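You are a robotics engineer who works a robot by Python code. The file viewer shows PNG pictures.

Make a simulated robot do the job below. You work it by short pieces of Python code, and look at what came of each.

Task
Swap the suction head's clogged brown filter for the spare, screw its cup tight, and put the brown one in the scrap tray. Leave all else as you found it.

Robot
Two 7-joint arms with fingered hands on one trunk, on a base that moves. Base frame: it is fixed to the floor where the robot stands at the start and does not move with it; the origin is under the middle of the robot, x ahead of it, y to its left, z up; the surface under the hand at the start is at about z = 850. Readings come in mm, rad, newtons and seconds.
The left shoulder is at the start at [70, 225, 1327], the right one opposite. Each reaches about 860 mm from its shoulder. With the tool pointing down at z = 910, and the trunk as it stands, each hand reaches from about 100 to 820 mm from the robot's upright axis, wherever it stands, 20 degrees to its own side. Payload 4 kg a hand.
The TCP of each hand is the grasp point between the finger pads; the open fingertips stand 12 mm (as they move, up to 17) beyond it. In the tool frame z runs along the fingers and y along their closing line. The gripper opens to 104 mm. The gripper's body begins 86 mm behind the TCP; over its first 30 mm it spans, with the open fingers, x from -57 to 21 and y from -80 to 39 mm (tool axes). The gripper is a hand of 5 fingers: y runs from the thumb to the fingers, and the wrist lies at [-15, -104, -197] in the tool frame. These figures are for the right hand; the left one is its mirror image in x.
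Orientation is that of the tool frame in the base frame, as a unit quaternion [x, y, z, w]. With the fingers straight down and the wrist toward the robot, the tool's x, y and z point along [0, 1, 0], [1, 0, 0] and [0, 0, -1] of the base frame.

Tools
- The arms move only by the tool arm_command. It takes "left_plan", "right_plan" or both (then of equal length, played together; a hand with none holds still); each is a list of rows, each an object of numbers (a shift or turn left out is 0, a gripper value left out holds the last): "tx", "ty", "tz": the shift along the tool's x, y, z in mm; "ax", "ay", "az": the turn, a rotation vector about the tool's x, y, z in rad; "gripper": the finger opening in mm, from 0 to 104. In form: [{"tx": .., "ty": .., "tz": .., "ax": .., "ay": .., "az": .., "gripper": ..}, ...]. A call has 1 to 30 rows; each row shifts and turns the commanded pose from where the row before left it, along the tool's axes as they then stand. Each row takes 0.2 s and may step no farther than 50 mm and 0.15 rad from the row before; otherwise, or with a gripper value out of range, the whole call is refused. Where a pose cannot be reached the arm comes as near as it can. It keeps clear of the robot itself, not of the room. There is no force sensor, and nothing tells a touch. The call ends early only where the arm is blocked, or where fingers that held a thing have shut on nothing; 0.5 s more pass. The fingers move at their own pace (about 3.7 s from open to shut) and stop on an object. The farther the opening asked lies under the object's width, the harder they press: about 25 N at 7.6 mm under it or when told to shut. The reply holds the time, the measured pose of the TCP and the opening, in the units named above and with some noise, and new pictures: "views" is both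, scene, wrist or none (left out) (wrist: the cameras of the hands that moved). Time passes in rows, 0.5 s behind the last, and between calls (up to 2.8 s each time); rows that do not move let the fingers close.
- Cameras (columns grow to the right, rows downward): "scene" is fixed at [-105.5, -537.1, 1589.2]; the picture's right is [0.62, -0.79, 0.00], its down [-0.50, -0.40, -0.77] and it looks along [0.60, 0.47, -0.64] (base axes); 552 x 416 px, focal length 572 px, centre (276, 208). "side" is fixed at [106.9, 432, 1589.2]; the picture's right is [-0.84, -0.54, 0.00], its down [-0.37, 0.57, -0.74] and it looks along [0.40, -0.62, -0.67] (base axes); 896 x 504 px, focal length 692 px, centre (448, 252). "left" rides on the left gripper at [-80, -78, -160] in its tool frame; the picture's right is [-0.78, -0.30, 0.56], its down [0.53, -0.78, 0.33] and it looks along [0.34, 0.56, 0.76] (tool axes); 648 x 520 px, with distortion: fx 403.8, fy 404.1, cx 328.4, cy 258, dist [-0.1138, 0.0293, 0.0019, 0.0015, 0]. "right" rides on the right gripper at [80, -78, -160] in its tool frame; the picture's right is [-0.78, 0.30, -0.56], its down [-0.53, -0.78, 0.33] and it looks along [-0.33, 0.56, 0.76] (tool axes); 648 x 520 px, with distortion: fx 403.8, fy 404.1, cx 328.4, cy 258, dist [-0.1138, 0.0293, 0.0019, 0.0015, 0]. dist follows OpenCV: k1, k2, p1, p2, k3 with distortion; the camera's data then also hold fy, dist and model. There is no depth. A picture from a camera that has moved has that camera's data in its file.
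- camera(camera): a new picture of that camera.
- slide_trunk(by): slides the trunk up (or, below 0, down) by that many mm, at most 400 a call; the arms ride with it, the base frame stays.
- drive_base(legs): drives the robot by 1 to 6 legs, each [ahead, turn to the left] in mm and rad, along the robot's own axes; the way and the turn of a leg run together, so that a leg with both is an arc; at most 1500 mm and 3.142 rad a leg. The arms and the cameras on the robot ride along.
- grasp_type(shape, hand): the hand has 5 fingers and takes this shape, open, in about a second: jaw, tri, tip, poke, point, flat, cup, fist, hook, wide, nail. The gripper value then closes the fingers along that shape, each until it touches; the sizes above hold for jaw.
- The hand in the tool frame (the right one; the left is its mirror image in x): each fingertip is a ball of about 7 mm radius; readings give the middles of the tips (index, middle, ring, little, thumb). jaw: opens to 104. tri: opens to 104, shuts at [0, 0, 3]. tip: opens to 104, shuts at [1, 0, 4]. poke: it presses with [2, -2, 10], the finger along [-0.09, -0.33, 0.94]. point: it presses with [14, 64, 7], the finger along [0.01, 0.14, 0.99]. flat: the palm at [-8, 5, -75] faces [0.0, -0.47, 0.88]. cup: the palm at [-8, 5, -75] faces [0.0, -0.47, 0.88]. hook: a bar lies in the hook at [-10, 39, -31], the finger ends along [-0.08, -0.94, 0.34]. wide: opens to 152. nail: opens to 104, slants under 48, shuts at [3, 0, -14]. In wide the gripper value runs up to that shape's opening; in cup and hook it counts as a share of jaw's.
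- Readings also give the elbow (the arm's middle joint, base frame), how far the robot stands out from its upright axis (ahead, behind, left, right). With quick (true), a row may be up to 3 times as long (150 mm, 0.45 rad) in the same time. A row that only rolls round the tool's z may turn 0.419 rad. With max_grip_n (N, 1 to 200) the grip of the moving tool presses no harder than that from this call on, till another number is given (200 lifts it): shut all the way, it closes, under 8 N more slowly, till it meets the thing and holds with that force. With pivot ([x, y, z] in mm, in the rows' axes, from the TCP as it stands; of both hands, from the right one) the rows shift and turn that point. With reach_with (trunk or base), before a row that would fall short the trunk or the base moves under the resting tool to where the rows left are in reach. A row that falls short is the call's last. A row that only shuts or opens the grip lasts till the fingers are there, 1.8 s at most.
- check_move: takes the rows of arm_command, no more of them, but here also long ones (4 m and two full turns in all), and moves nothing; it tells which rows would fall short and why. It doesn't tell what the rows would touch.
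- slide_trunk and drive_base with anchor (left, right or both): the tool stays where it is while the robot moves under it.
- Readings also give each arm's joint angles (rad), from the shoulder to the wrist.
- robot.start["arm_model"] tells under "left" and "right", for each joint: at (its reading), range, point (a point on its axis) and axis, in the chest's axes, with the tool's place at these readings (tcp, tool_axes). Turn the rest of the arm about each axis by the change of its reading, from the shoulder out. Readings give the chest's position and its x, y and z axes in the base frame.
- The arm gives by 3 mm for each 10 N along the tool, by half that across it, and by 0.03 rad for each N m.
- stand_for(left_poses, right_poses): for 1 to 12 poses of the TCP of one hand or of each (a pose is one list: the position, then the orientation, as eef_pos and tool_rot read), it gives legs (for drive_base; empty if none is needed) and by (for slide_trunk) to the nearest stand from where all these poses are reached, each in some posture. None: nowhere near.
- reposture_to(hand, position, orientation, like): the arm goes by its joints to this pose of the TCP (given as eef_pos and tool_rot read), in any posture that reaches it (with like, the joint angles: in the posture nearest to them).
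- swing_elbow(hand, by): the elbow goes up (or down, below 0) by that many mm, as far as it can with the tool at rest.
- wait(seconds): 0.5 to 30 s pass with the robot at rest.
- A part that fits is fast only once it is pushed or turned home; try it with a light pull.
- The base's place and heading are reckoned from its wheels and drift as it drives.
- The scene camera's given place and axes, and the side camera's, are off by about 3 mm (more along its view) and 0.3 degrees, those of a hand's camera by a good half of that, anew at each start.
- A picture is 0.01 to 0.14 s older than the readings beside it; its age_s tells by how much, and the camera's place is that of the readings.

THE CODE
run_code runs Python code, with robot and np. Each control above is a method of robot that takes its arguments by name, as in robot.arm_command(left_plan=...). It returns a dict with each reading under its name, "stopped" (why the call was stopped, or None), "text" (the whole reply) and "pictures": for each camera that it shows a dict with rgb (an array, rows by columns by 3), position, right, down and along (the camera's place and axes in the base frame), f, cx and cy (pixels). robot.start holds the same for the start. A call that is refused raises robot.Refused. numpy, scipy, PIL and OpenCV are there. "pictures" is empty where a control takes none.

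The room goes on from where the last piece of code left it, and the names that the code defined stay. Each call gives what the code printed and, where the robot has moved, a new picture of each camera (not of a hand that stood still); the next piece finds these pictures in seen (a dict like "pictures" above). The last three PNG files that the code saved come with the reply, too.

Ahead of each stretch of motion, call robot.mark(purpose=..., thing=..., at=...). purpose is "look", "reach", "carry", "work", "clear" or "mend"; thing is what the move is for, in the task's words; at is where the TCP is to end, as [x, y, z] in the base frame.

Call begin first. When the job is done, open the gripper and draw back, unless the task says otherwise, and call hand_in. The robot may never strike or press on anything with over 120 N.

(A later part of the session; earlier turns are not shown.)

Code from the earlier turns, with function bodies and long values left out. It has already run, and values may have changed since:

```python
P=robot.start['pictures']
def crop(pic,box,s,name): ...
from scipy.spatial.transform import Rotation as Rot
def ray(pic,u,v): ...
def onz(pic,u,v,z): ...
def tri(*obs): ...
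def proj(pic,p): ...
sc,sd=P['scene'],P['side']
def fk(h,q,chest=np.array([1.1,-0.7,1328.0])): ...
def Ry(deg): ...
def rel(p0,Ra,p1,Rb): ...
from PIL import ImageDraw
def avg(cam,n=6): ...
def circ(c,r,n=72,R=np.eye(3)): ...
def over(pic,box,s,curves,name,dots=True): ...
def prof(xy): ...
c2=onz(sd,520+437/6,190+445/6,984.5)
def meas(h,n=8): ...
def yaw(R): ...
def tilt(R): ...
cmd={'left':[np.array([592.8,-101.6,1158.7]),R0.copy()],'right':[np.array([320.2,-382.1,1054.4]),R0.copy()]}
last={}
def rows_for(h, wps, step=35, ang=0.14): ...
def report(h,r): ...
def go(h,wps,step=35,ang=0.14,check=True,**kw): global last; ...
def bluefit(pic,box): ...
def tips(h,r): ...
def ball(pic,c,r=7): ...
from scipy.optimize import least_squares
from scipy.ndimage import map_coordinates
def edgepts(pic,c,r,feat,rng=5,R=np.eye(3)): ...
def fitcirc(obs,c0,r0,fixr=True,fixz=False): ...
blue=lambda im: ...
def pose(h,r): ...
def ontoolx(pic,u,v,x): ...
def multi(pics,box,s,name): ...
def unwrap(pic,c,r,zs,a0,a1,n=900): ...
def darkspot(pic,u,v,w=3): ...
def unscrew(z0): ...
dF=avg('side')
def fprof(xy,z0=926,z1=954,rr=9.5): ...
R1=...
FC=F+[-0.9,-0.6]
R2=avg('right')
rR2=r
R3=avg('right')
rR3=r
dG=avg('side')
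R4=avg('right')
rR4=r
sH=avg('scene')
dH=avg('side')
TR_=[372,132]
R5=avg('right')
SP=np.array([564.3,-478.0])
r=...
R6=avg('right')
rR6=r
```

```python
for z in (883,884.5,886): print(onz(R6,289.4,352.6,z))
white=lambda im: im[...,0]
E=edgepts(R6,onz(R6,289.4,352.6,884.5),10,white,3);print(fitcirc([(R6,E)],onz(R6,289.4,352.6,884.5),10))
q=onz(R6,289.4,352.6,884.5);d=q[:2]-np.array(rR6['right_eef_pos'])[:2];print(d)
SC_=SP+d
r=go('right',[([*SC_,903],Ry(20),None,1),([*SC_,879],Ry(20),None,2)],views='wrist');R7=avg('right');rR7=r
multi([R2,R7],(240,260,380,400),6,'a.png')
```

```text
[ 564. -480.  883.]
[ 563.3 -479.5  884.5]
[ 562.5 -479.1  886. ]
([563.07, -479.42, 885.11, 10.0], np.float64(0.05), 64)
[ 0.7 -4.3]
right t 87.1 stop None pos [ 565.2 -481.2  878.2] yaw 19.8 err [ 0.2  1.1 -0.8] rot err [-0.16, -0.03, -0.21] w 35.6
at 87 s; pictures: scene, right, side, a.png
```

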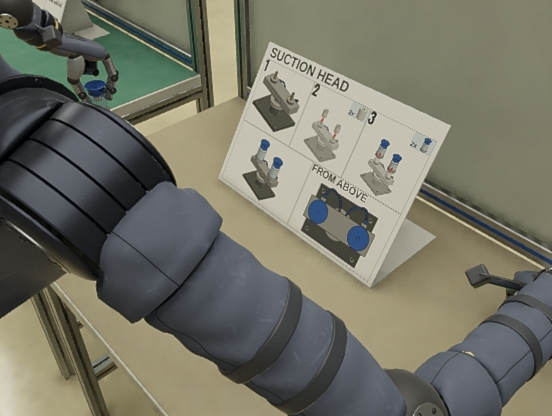

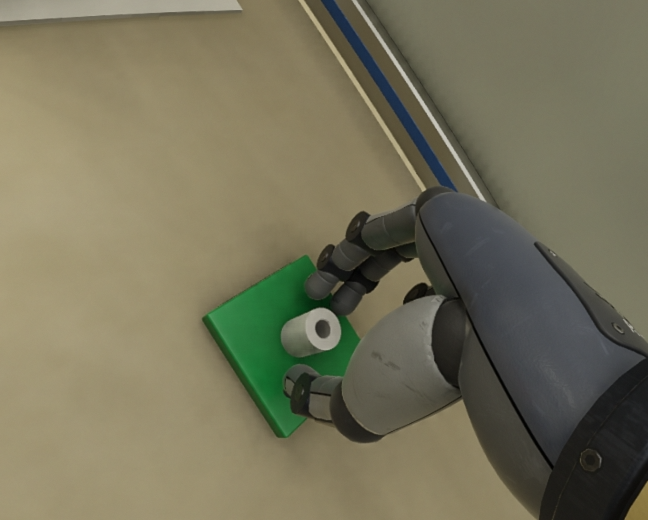

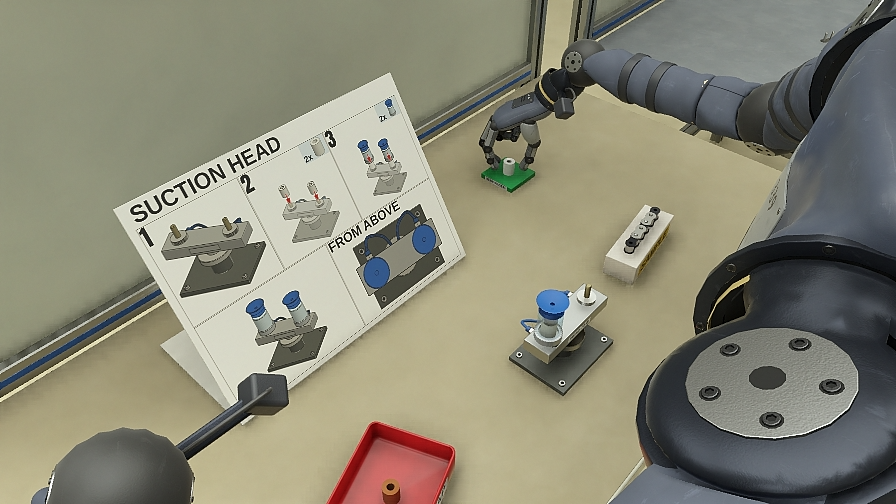

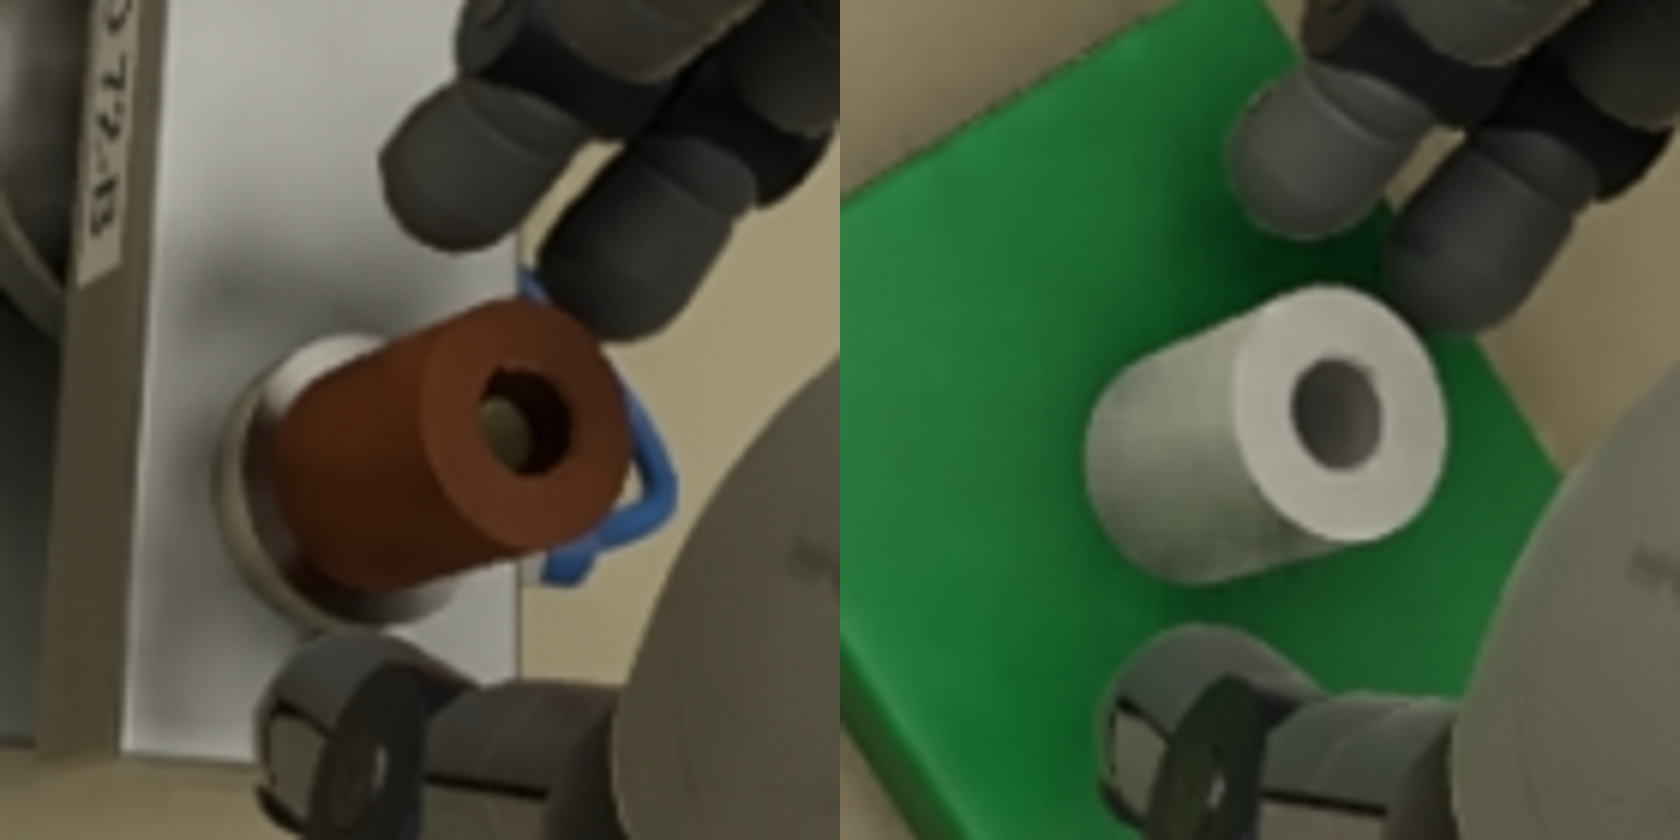

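```python
def totool(pic,h,r):
    p,R=pose(h,r);q=dict(pic);q['position']=R.T@(pic['position']-p)
    for k in ('right','down','along'): q[k]=R.T@pic[k]
    return q
t7=totool(R7,'right',rR7);t4=totool(R4,'right',rR4);t3=totool(R3,'right',rR3);t2=totool(R2,'right',rR2)
a=onz(t7,240+497/6,260+413/6,-6.5);b=onz(t4,240+541/6,260+413/6,-6);print(a,b,onz(t3,240+536/6,260+420/6,-6),onz(t2,240+526/6,260+422/6,-6))
E=edgepts(t7,a,10,white,3);print(fitcirc([(t7,E)],a,10))
d=Ry(20)@np.r_[(a-b)[:2],0];print(d)
SC_=SC_+d[:2]*0.9
r=go('right',[([*SC_,879.3],Ry(20),26,1),([*SC_,879.3],Ry(20),8,1),([*SC_,879.3],Ry(20),None,1)],views='wrist',max_grip_n=15);R8=avg('right');rR8=r;print(r['right_fingertips'])
multi([R4,R8],(240,260,380,400),6,'a.png')
```

```text
[ 2.1 -1.3 -6.5] [-0.2 -1.7 -6. ] [-2.2 -0.  -6. ] [-1.4 -0.6 -6. ]
([1.55, -0.75, -6.03, 10.0], np.float64(0.03), 63)
[-0.4  2.3  0. ]
right t 88.6 stop None pos [ 565.  -479.4  879.3] yaw 19.8 err [0.4 0.9 0. ] rot err [-0.16, -0.03, -0.21] w 14.8
[[8.2, 12.5, 3.4], [-8.2, 13.1, 4.5], [-25.1, -7.1, -62.5], [-36.9, -7.6, -67.2], [-0.1, -11.4, 1.4]]
at 89 s; pictures: scene, right, side, a.png
```

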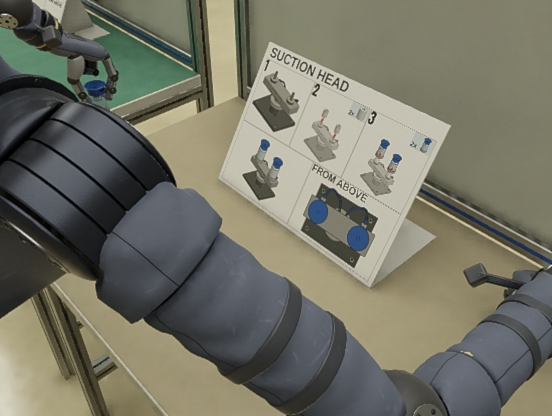

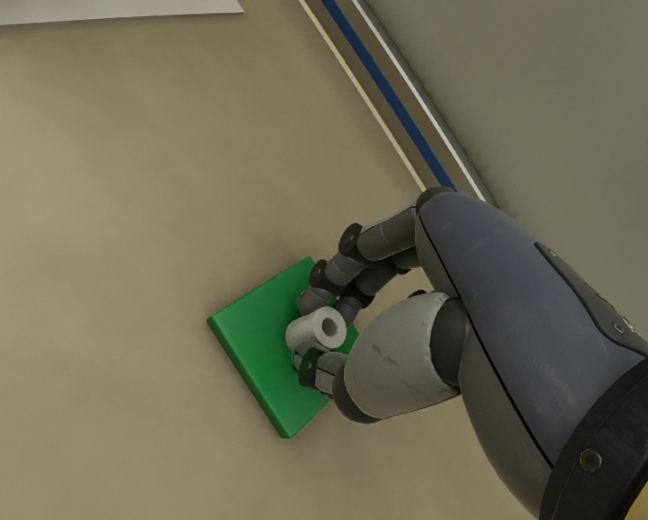

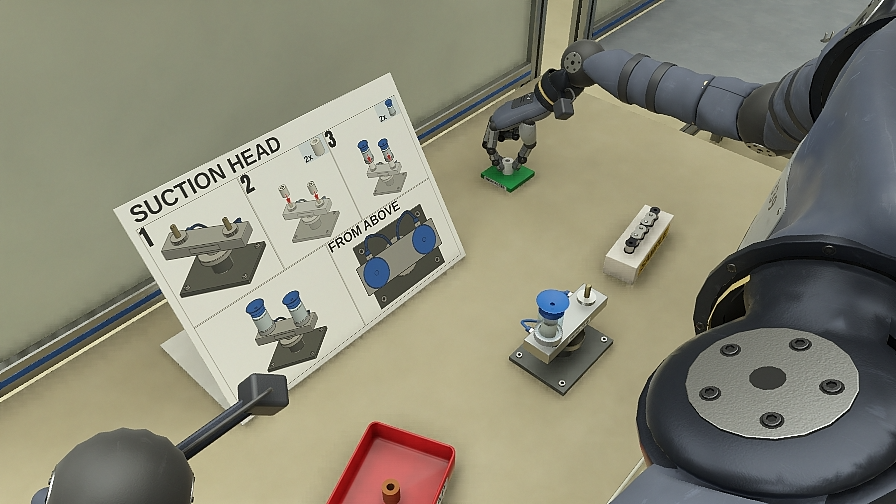

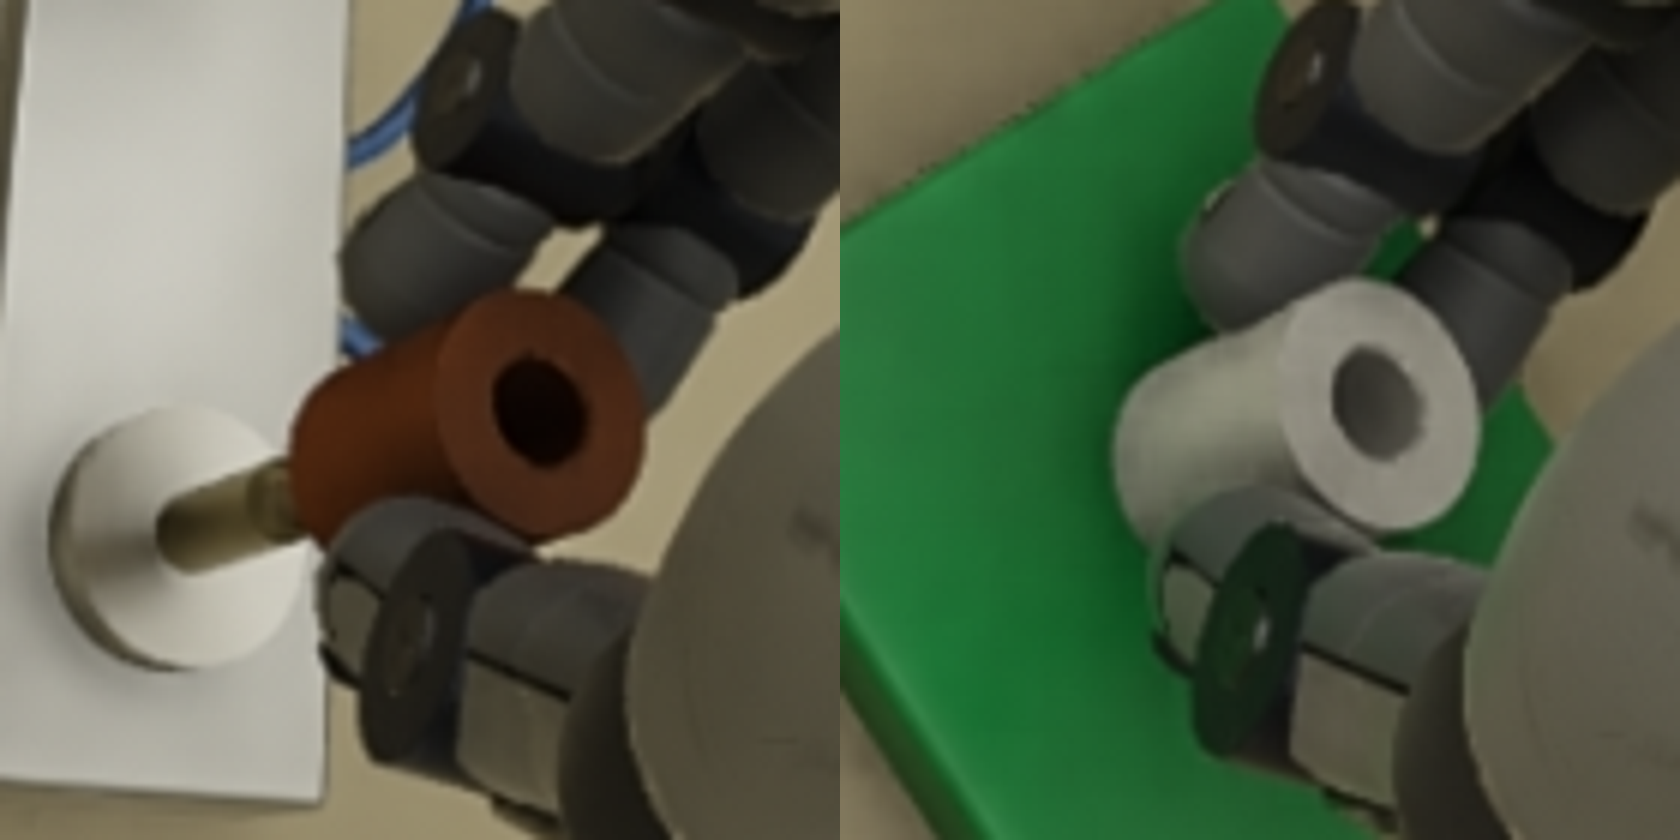

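```python
robot.mark(purpose='carry',thing='spare filter onto the stem',at=[*FC,944])
H=FC+[0.4,0]
r=go('right',[([*SC_,895],Ry(20),None,1),([558,-472,930],Ry(21),None,1),([500,-410,985],Ry(30),None,3),([345,-255,998],Ry(54),None,6),([308,-219,988],Ry(59),None,2),([*H,978],Ry(60),None,1)],views='wrist')
R9=avg('right');rR9=r;print(r['right_fingertips'],r['right_elbow']);d9=avg('side');s9_=avg('scene')
multi([R4,R9],(240,260,380,400),6,'a.png');multi([dH,d9],(565,248,615,318),12,'b.png');multi([sH,s9_],(245,280,295,350),12,'c.png')
```

```text
right t 91.9 stop None pos [ 297.3 -209.   980. ] yaw 60.0 err [-0.9  0.6  2. ] rot err [-0.11, 0.03, -0.02] w 14.5
[[7.9, 13.4, 3.6], [-7.7, 13.9, 4.0], [-25.0, -5.5, -65.6], [-37.3, -6.9, -69.7], [-0.1, -11.4, 1.4]] [13.7, -497.7, 1147.6]
at 92 s; pictures: scene, right, side, a.png, b.png, c.png
```

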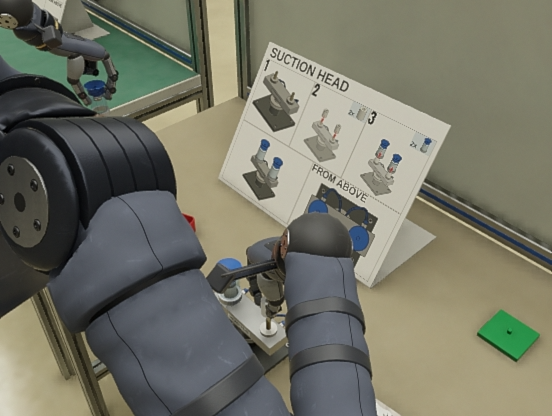

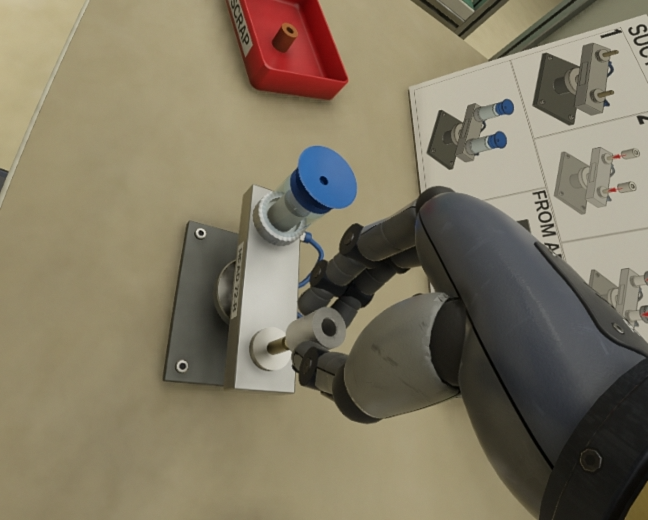

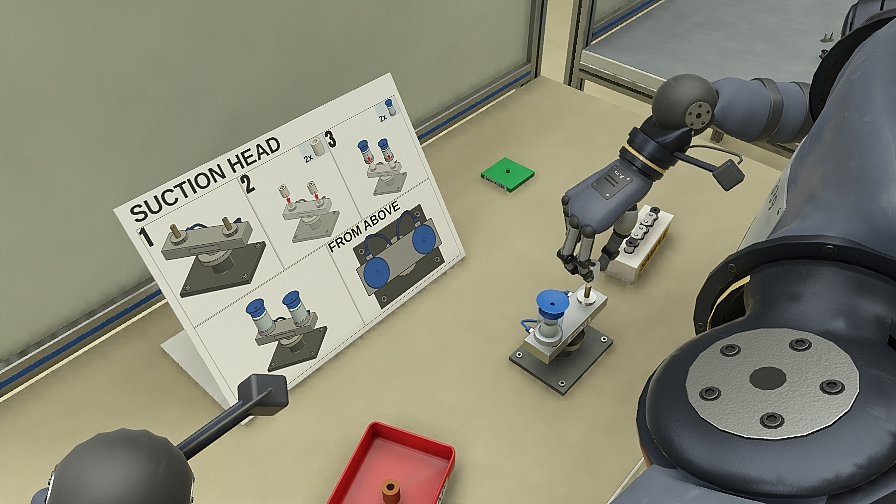

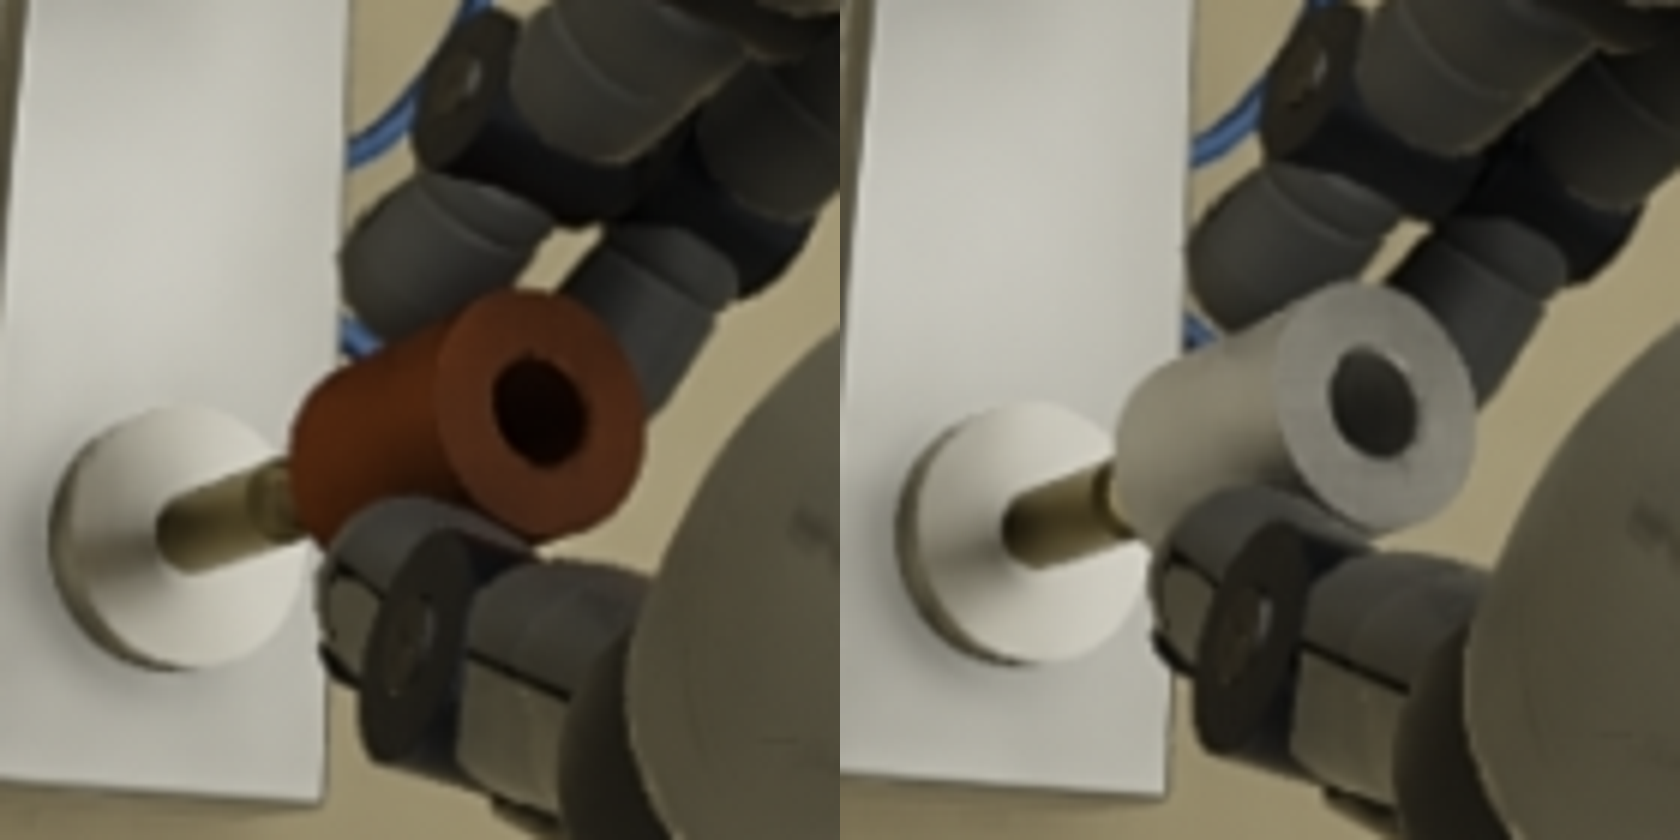

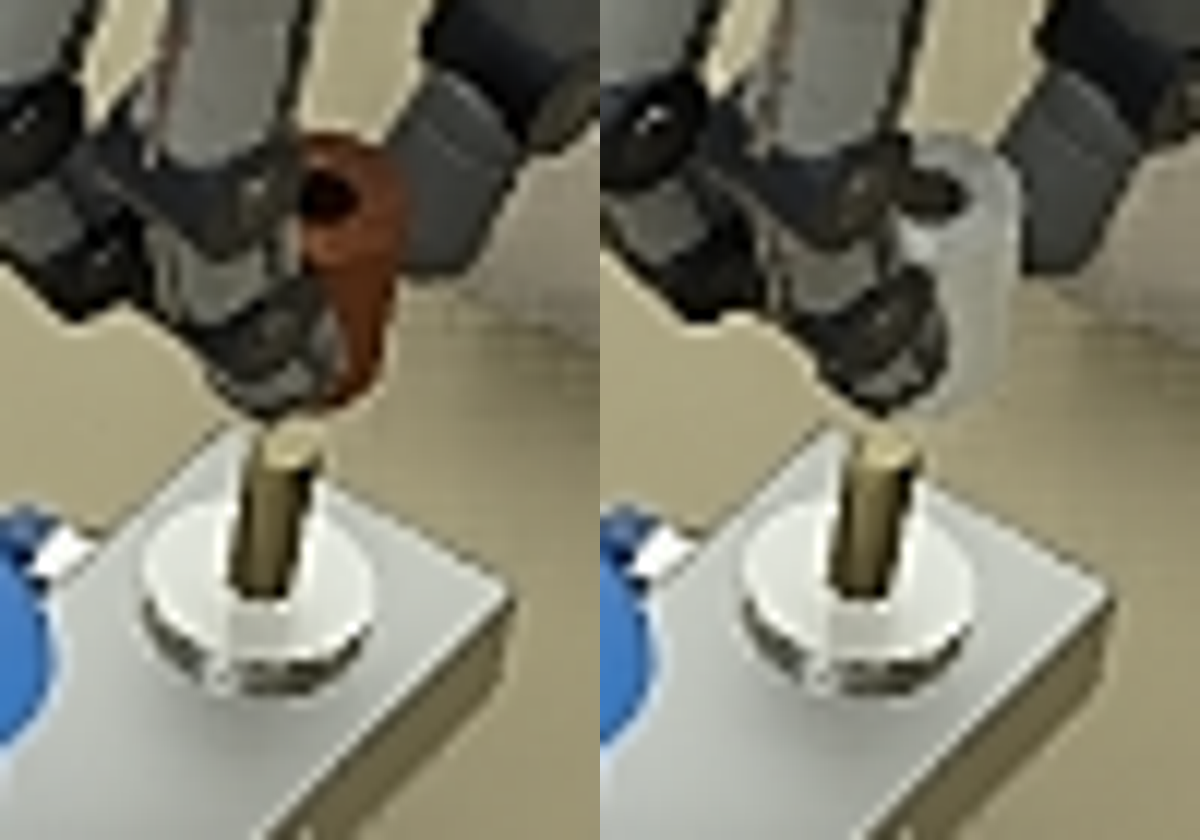

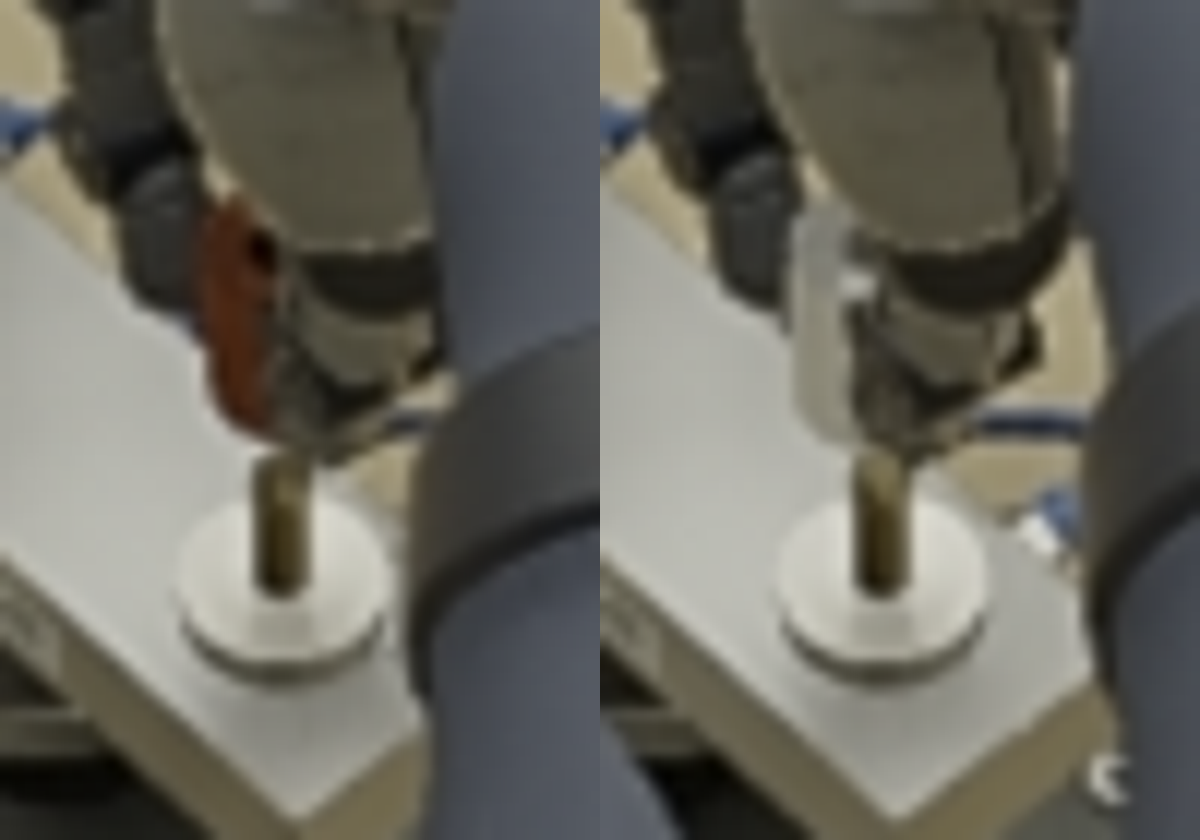

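```python
TC={h:totool(P[h],h,robot.start) for h in ('left','right')}
print(TC['right']['position'],TC['left']['position'])
def tp(pic,h): q=dict(TC[h]);q['rgb']=pic['rgb'];return q
from scipy.ndimage import gaussian_filter
def axR(ax,ay): return Rot.from_rotvec([ax,ay,0]).as_matrix()
def fitmodel(pic,model,x0,free,mask,rngs=(3,2,1.5),name=None,box=(265,290,365,380),s=9):
    img=np.stack([gaussian_filter(pic['rgb'][...,k].astype(float),0.5) for k in range(3)],-1)
    x=np.array(x0,float)
    for rng in rngs:
        curves=model(x);pts=[];nrm=[];idx=[];k=0
        for c in curves:
            uv=proj(pic,c);t=np.gradient(uv,axis=0);n=np.stack([t[:,1],-t[:,0]],1);n/=np.linalg.norm(n,axis=1)[:,None]
            for j in range(len(uv)):
                if mask(*uv[j]):
                    ss=np.linspace(-rng,rng,61);pp=uv[j]+ss[:,None]*n[j]
                    v=np.stack([map_coordinates(img[...,m],[pp[:,1]-.5,pp[:,0]-.5],order=3,prefilter=False) for m in range(3)],1)
                    g=np.linalg.norm(np.gradient(v,ss,axis=0),axis=1);i=np.argmax(g)
                    if 2<i<58 and g[i]>6: pts.append(pp[i]);nrm.append(n[j]);idx.append(k+j)
            k+=len(uv)
        pts=np.array(pts);nrm=np.array(nrm)
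        def res(y):
            z=x.copy();z[free]=y;uv=proj(pic,np.vstack(model(z)))[idx];return ((uv-pts)*nrm).sum(1)
        so=least_squares(res,x[free],loss='cauchy',f_scale=0.25,x_scale='jac');x[free]=so.x
    if name:
        im=over(pic,box,s,model(x),name);d=ImageDraw.Draw(im)
        for u,v in (pts-np.array(box[:2]))*s: d.rectangle([u-1,v-1,u+1,v+1],fill='blue')
        im.save(name)
    return x,round(float(np.median(abs(so.fun))),3),len(pts)
def arc(c,r,R,a0,a1,n):
    t=np.radians(np.linspace(a0,a1,n));return c+np.stack([r*np.cos(t),r*np.sin(t),0*t],1)@R.T
def filt(x):
    c=x[:3];R=axR(x[3],x[4]);L=x[5];rr=10;rh=x[6]
    o=R.T@(TC['right']['position']-c);a=np.degrees(np.arctan2(o[1],o[0]));h=np.degrees(np.arccos(rr/np.hypot(*o[:2])))
    b=c+R[:,2]*L
    side=lambda an: np.linspace(arc(c,rr,R,an,an,1)[0],arc(b,rr,R,an,an,1)[0],20)
    return [arc(c,rr,R,0,355,72),arc(c,rh,R,0,345,24),arc(b,rr,R,a-h,a+h,36),side(a-h),side(a+h)]
def boss(x):
    R=axR(x[3],x[4]);return [arc(x[:3],x[5],R,0,357,120),arc(x[:3],x[6],R,-130,40,20)]
nothumb=lambda u,v: not (u>290 and v>340+max(0,u-316)*0.55 and u<332)
np.set_printoptions(precision=2,suppress=True)
def show(n,o):
    x=o[0];b=x[:3]+axR(x[3],x[4])[:,2]*x[5];print(n,'top',x[:3],'tilt deg',np.degrees(x[3:5]),'L,rh',x[5:],'bottom',b,o[1:])
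o7=fitmodel(tp(R7,'right'),filt,[1.8,-1,-6,0,0,24,4.3],[0,1,2,5,6],lambda u,v:True);show('R7',o7);Lf=o7[0][5]
show('R7 free',fitmodel(tp(R7,'right'),filt,o7[0],[0,1,2,3,4,5,6],lambda u,v:True))
o2=fitmodel(tp(R2,'right'),filt,[-1,0,-6,0,0,24,4.3],[0,1,2,5,6],lambda u,v:True);show('R2',o2)
o4=fitmodel(tp(R4,'right'),filt,[-1,0,-7,0,0,Lf,4.3],[0,1,2,3,4,6],nothumb,name='b.png');show('R4',o4)
o9=fitmodel(tp(R9,'right'),filt,[-0.5,1,-6,0.05,0.05,Lf,4.3],[0,1,2,3,4,6],nothumb,name='a.png');show('R9',o9)
for n,pic,z in (('R4',R4,53),('R9',R9,54)):
    c=onz(tp(pic,'right'),240+185/6,260+535/6,z)
    o=fitmodel(tp(pic,'right'),boss,[*c,0,0,12,3.3],[0,1,5,6],lambda u,v:u<284,name='c.png',box=(240,315,310,385));print(n,o)
```

```text
[  79.8  -78.2 -160.1] [ -80.6  -78.2 -160.4]
R7 top [ 1.59 -0.23 -4.68] tilt deg [0. 0.] L,rh [23.91  4.25] bottom [ 1.59 -0.23 19.23] (0.051, 170)
R7 free top [ 1.59 -0.25 -4.7 ] tilt deg [0.06 0.18] L,rh [23.8   4.24] bottom [ 1.66 -0.28 19.1 ] (0.064, 170)
R2 top [-1.8   1.08 -2.97] tilt deg [0. 0.] L,rh [24.04  4.21] bottom [-1.8   1.08 21.08] (0.098, 161)
R4 top [-1.91  1.91 -4.35] tilt deg [ 1.32 -1.14] L,rh [23.91  4.42] bottom [-2.39  1.36 19.54] (0.103, 119)
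R9 top [-1.44  2.39 -4.03] tilt deg [3.71 1.23] L,rh [23.91  4.49] bottom [-0.92  0.84 19.82] (0.126, 120)
R4 (array([-0.07,  0.15, 53.  ,  0.  ,  0.  , 12.62,  3.78]), 0.097, 87)
R9 (array([-0.85,  1.14, 54.  ,  0.  ,  0.  , 12.62,  3.78]), 0.086, 96)
at 92 s; pictures: b.png, a.png, c.png
```

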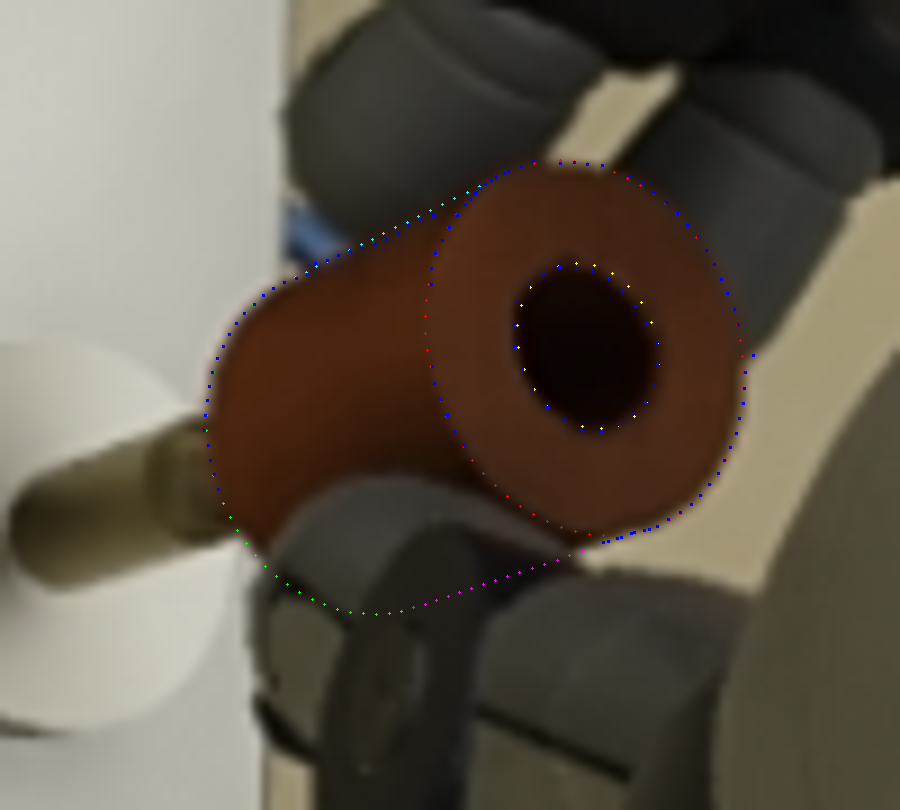

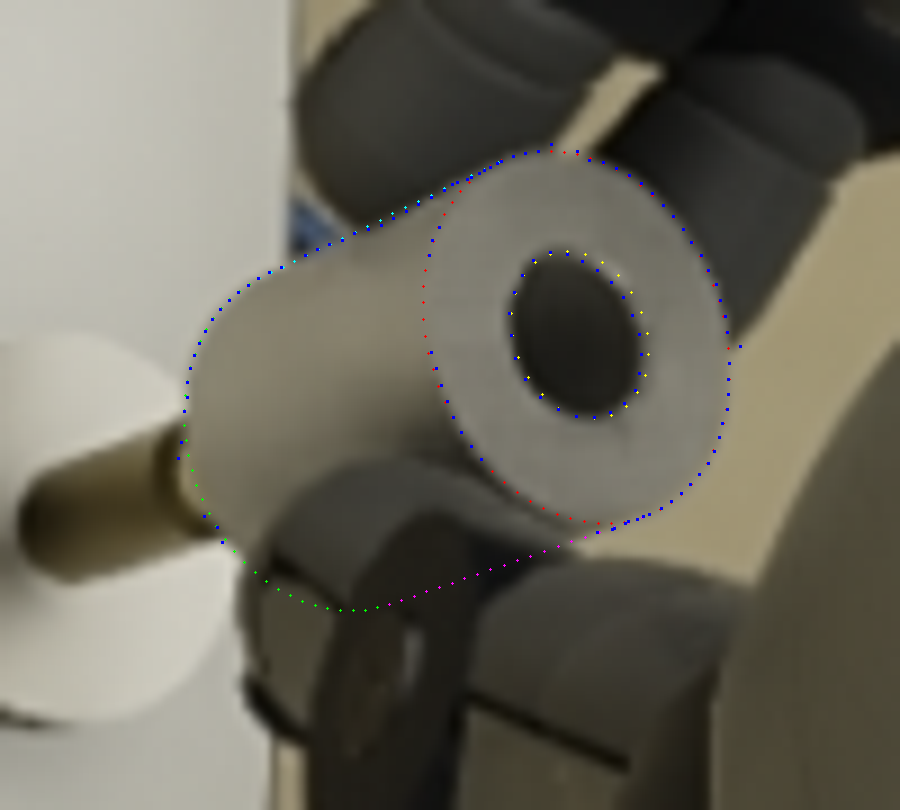

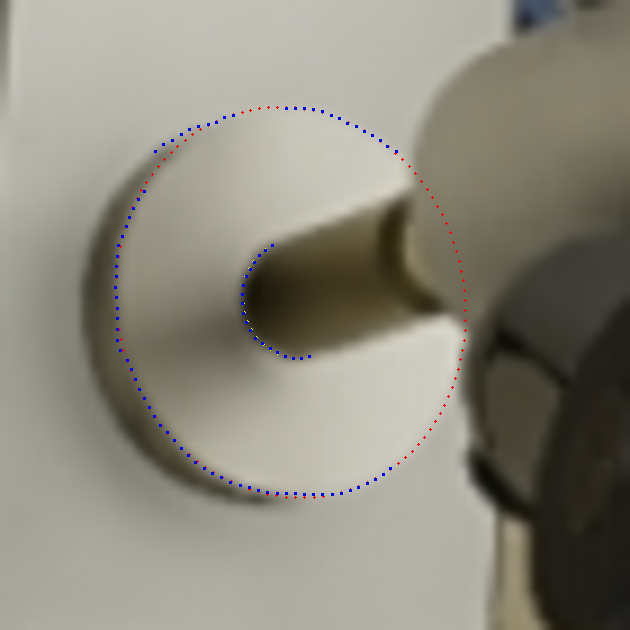

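```python
e=np.array([0.966,0.259,0])
ob=fitmodel(d9,lambda x:[arc(x[:3],x[3],np.eye(3),0,355,72)],[*c2[:2],925.5,12.5],[0,1,3],lambda u,v:True,rngs=(1.5,1.2,1));print(ob)
ax0=ob[0][:3]
def seg(p):return np.linspace(p,p+[0,0,62],63)
print('brown on stem, top hole',onz(dF,565+386/16,268+248/16,949.5)-ax0, 'stem top',onz(d9,565+290/12,248+447/12,946)-ax0)
over(d9,(575,252,610,310),18,[circ(ax0,12.5),seg(ax0),circ(ax0+[0,0,58],10),circ(ax0+[0,0,58],4.25,24),circ(ax0+[0,0,34],10),circ(ax0,3.75,24),circ(ax0+[0,0,20],3.75,24)],'a.png')
over(dH,(575,252,610,310),18,[circ(ax0,12.5),seg(ax0),circ(ax0+[0,0,58],10),circ(ax0+[0,0,58],4.25,24),circ(ax0+[0,0,34],10)],'b.png')
over(dF,(575,252,610,310),18,[circ(ax0,12.5),seg(ax0),circ(ax0+[0,0,24],10),circ(ax0+[0,0,24],4.25,24),circ(ax0+[0,0,0],10)],'c.png')
```

```text
(array([ 300.19, -206.57,  925.5 ,   12.65]), 0.065, 65)
brown on stem, top hole [-0.12  0.05 24.  ] stem top [-0.46 -0.48 20.5 ]
at 92 s; pictures: a.png, b.png, c.png
```

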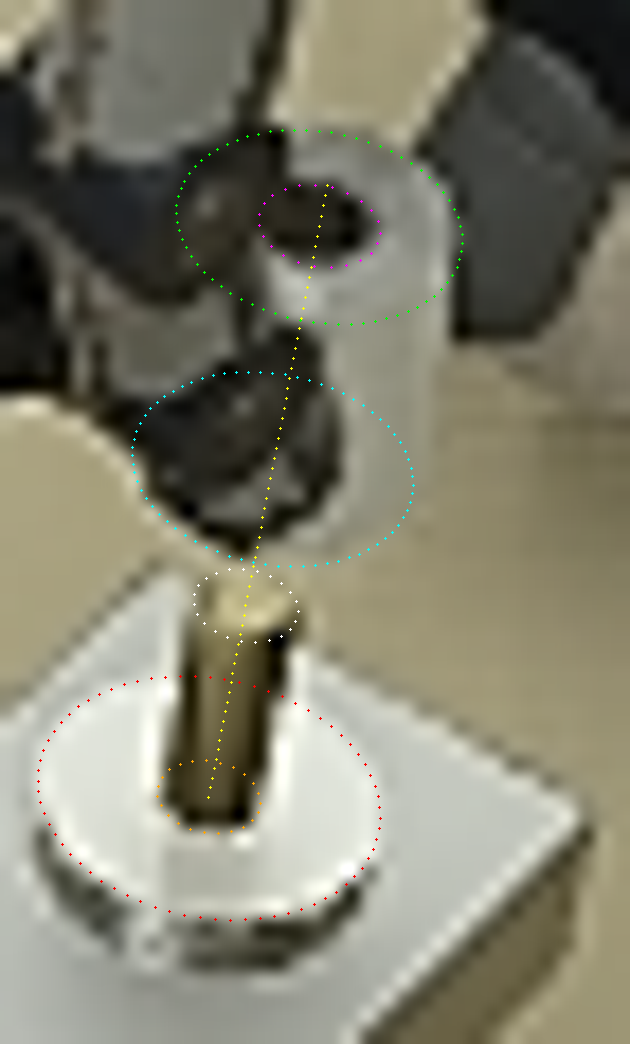

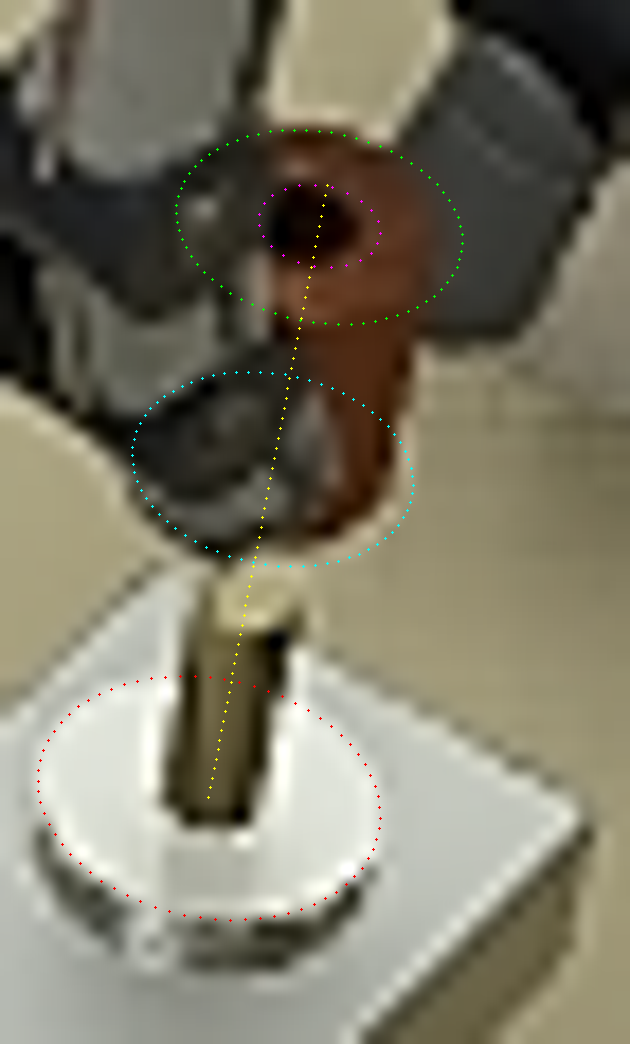

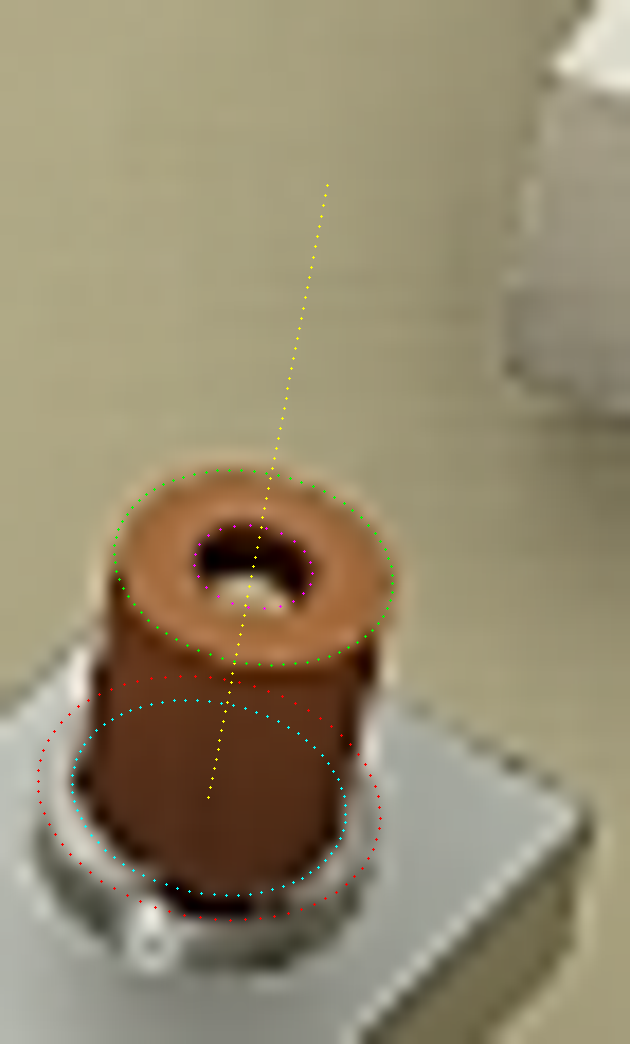

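```python
bt=np.array([-0.9,0.8,19.6]);p,R=cmd['right']
Rn=R@axR(-np.radians(3.6),-np.radians(1.4));tgt=p+R@(bt-[0.24,-0.6,0])
pn=tgt-Rn@bt-[0,0,11];print(pn)
r=go('right',[(pn,Rn,None,2)],views='wrist');R10=avg('right');d10=avg('side')
o10=fitmodel(tp(R10,'right'),filt,o9[0],[0,1,3,4,6],nothumb);show('R10',o10)
xb=bt+Rn.T@[0,0,-23.4]
o=fitmodel(tp(R10,'right'),boss,[*xb,np.radians(3.6),np.radians(1.4),12.62,3.78],[0,1],lambda u,v:u<284,name='c.png',box=(245,310,325,385));print(xb,o)
over(d10,(575,262,610,310),18,[circ(ax0,12.5),seg(ax0),circ(ax0+[0,0,47.3],10),circ(ax0+[0,0,47.3],4.25,24),circ(ax0+[0,0,23.3],10)],'a.png')
```

```text
[ 297.68 -210.03  966.88]
right t 92.6 stop None pos [ 297.5 -211.   967.7] yaw 60.0 err [-0.18 -0.97  0.82] rot err [0.06, -0.14, -0.05] w 14.5
R10 top [-1.47  2.39 -4.03] tilt deg [3.68 1.32] L,rh [23.91  4.43] bottom [-0.92  0.86 19.82] (0.134, 123)
[-0.33 -0.67 42.95] (array([ 0.13, -1.2 , 42.95,  0.06,  0.02, 12.62,  3.78]), 0.151, 69)
at 93 s; pictures: scene, right, side, c.png, a.png
```

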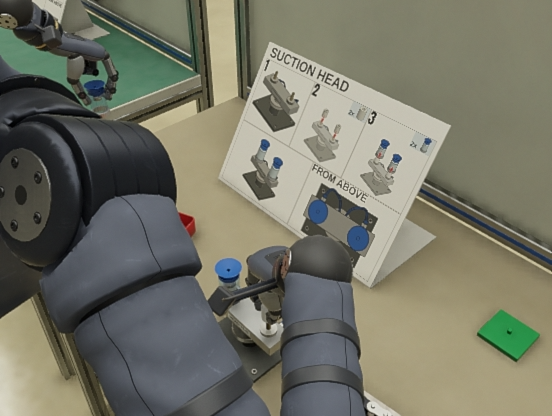

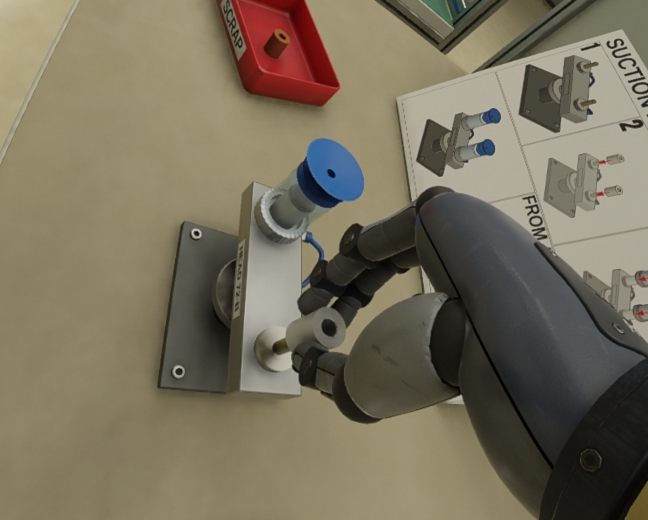

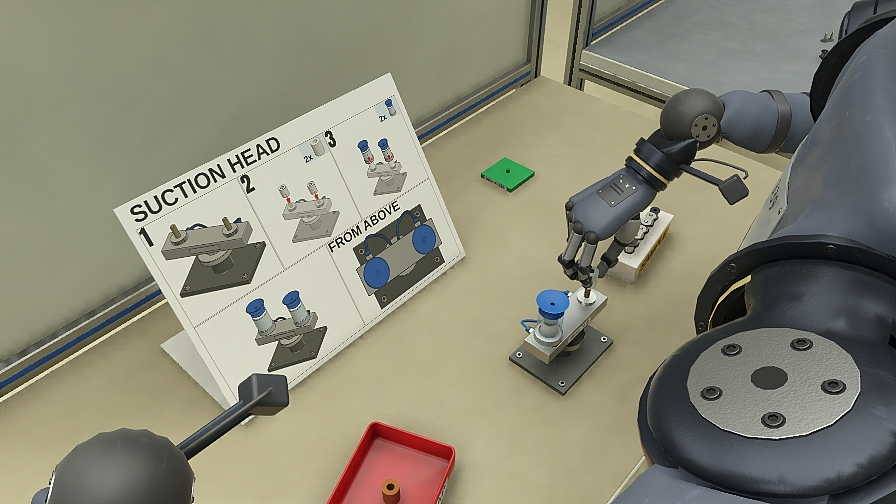

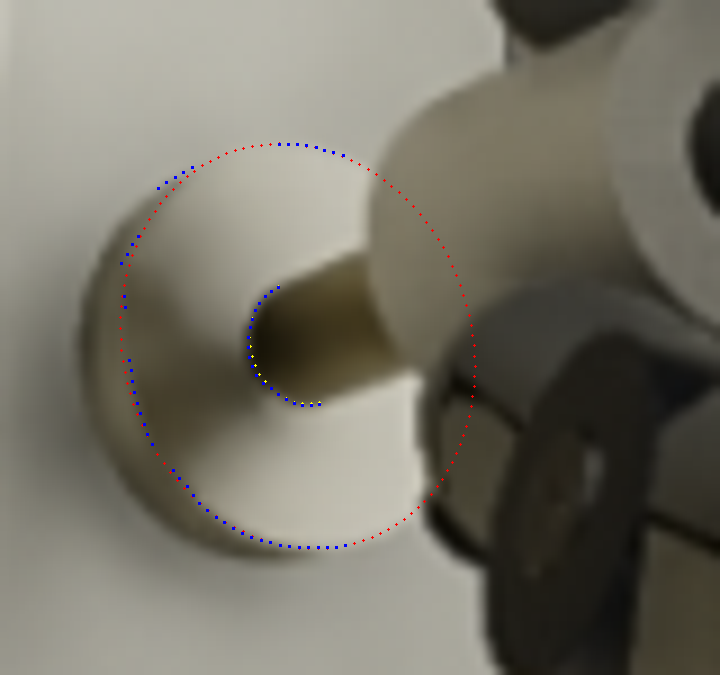

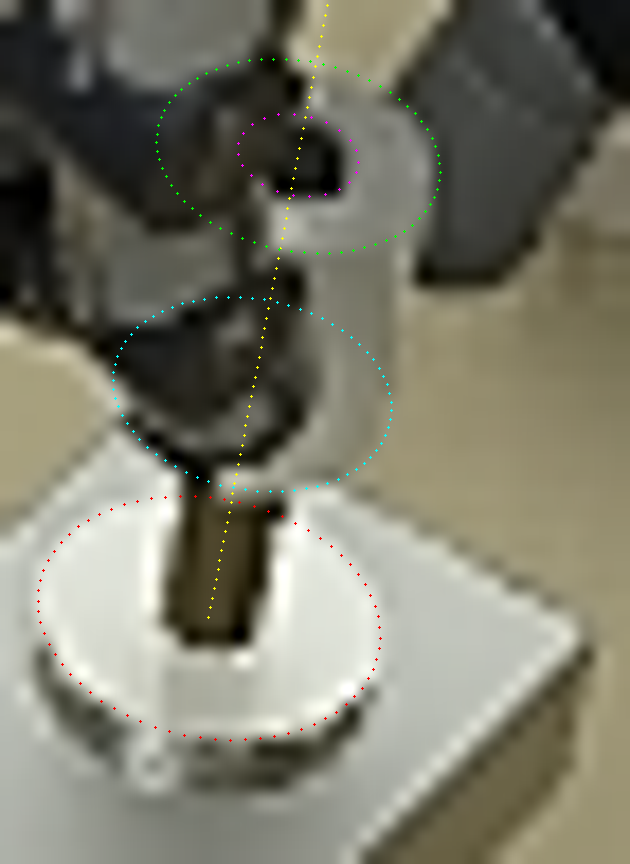

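```python
p1=pn+Rn@[0.4,-0.45,0];p1[2]=pn[2]
robot.mark(purpose='work',thing='spare filter (push onto the stem)',at=[float(p1[0]),float(p1[1]),float(p1[2]-25)])
r=go('right',[(p1-[0,0,1.5],Rn,None,1),(p1-[0,0,9],Rn,None,3)],views='wrist');R11=avg('right')
o11=fitmodel(tp(R11,'right'),filt,o9[0],[0,1,3,4,6],nothumb);show('R11',o11)
ok=np.linalg.norm(o11[0][:2]-o10[0][:2])<1.0 and r['right_eef_pos'][2]-cmd['right'][0][2]<2.5
if ok:
    r=go('right',[(p1-[0,0,21],Rn,None,2),(p1-[0,0,25.5],Rn,None,2)],views='wrist')
R12=avg('right');d12=avg('side');show('R12',fitmodel(tp(R12,'right'),filt,o9[0],[0,1,3,4,6],nothumb))
multi([R3,R11,R12],(260,290,360,390),6,'b.png')
over(d12,(575,262,610,310),18,[circ(ax0,12.5),seg(ax0),circ(ax0+[0,0,24],10),circ(ax0+[0,0,24],4.25,24),circ(ax0,10)],'a.png')
```

```text
right t 93.7 stop None pos [ 296.3 -210.2  957.3] yaw 60.1 err [-0.81  0.01 -0.58] rot err [0.14, -0.28, 0.09] w 14.5
R11 top [-1.41  2.4  -4.03] tilt deg [3.85 0.86] L,rh [23.91  4.43] bottom [-1.05  0.79 19.82] (0.147, 123)
right t 94.8 stop None pos [ 296.7 -211.4  943.8] yaw 60.1 err [-0.41 -1.19  2.42] rot err [0.14, -0.28, 0.09] w 15.1
R12 top [-2.01  2.88 -4.03] tilt deg [3.62 1.81] L,rh [23.91  4.6 ] bottom [-1.25  1.37 19.81] (0.159, 133)
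at 95 s; pictures: scene, right, side, b.png, a.png
```

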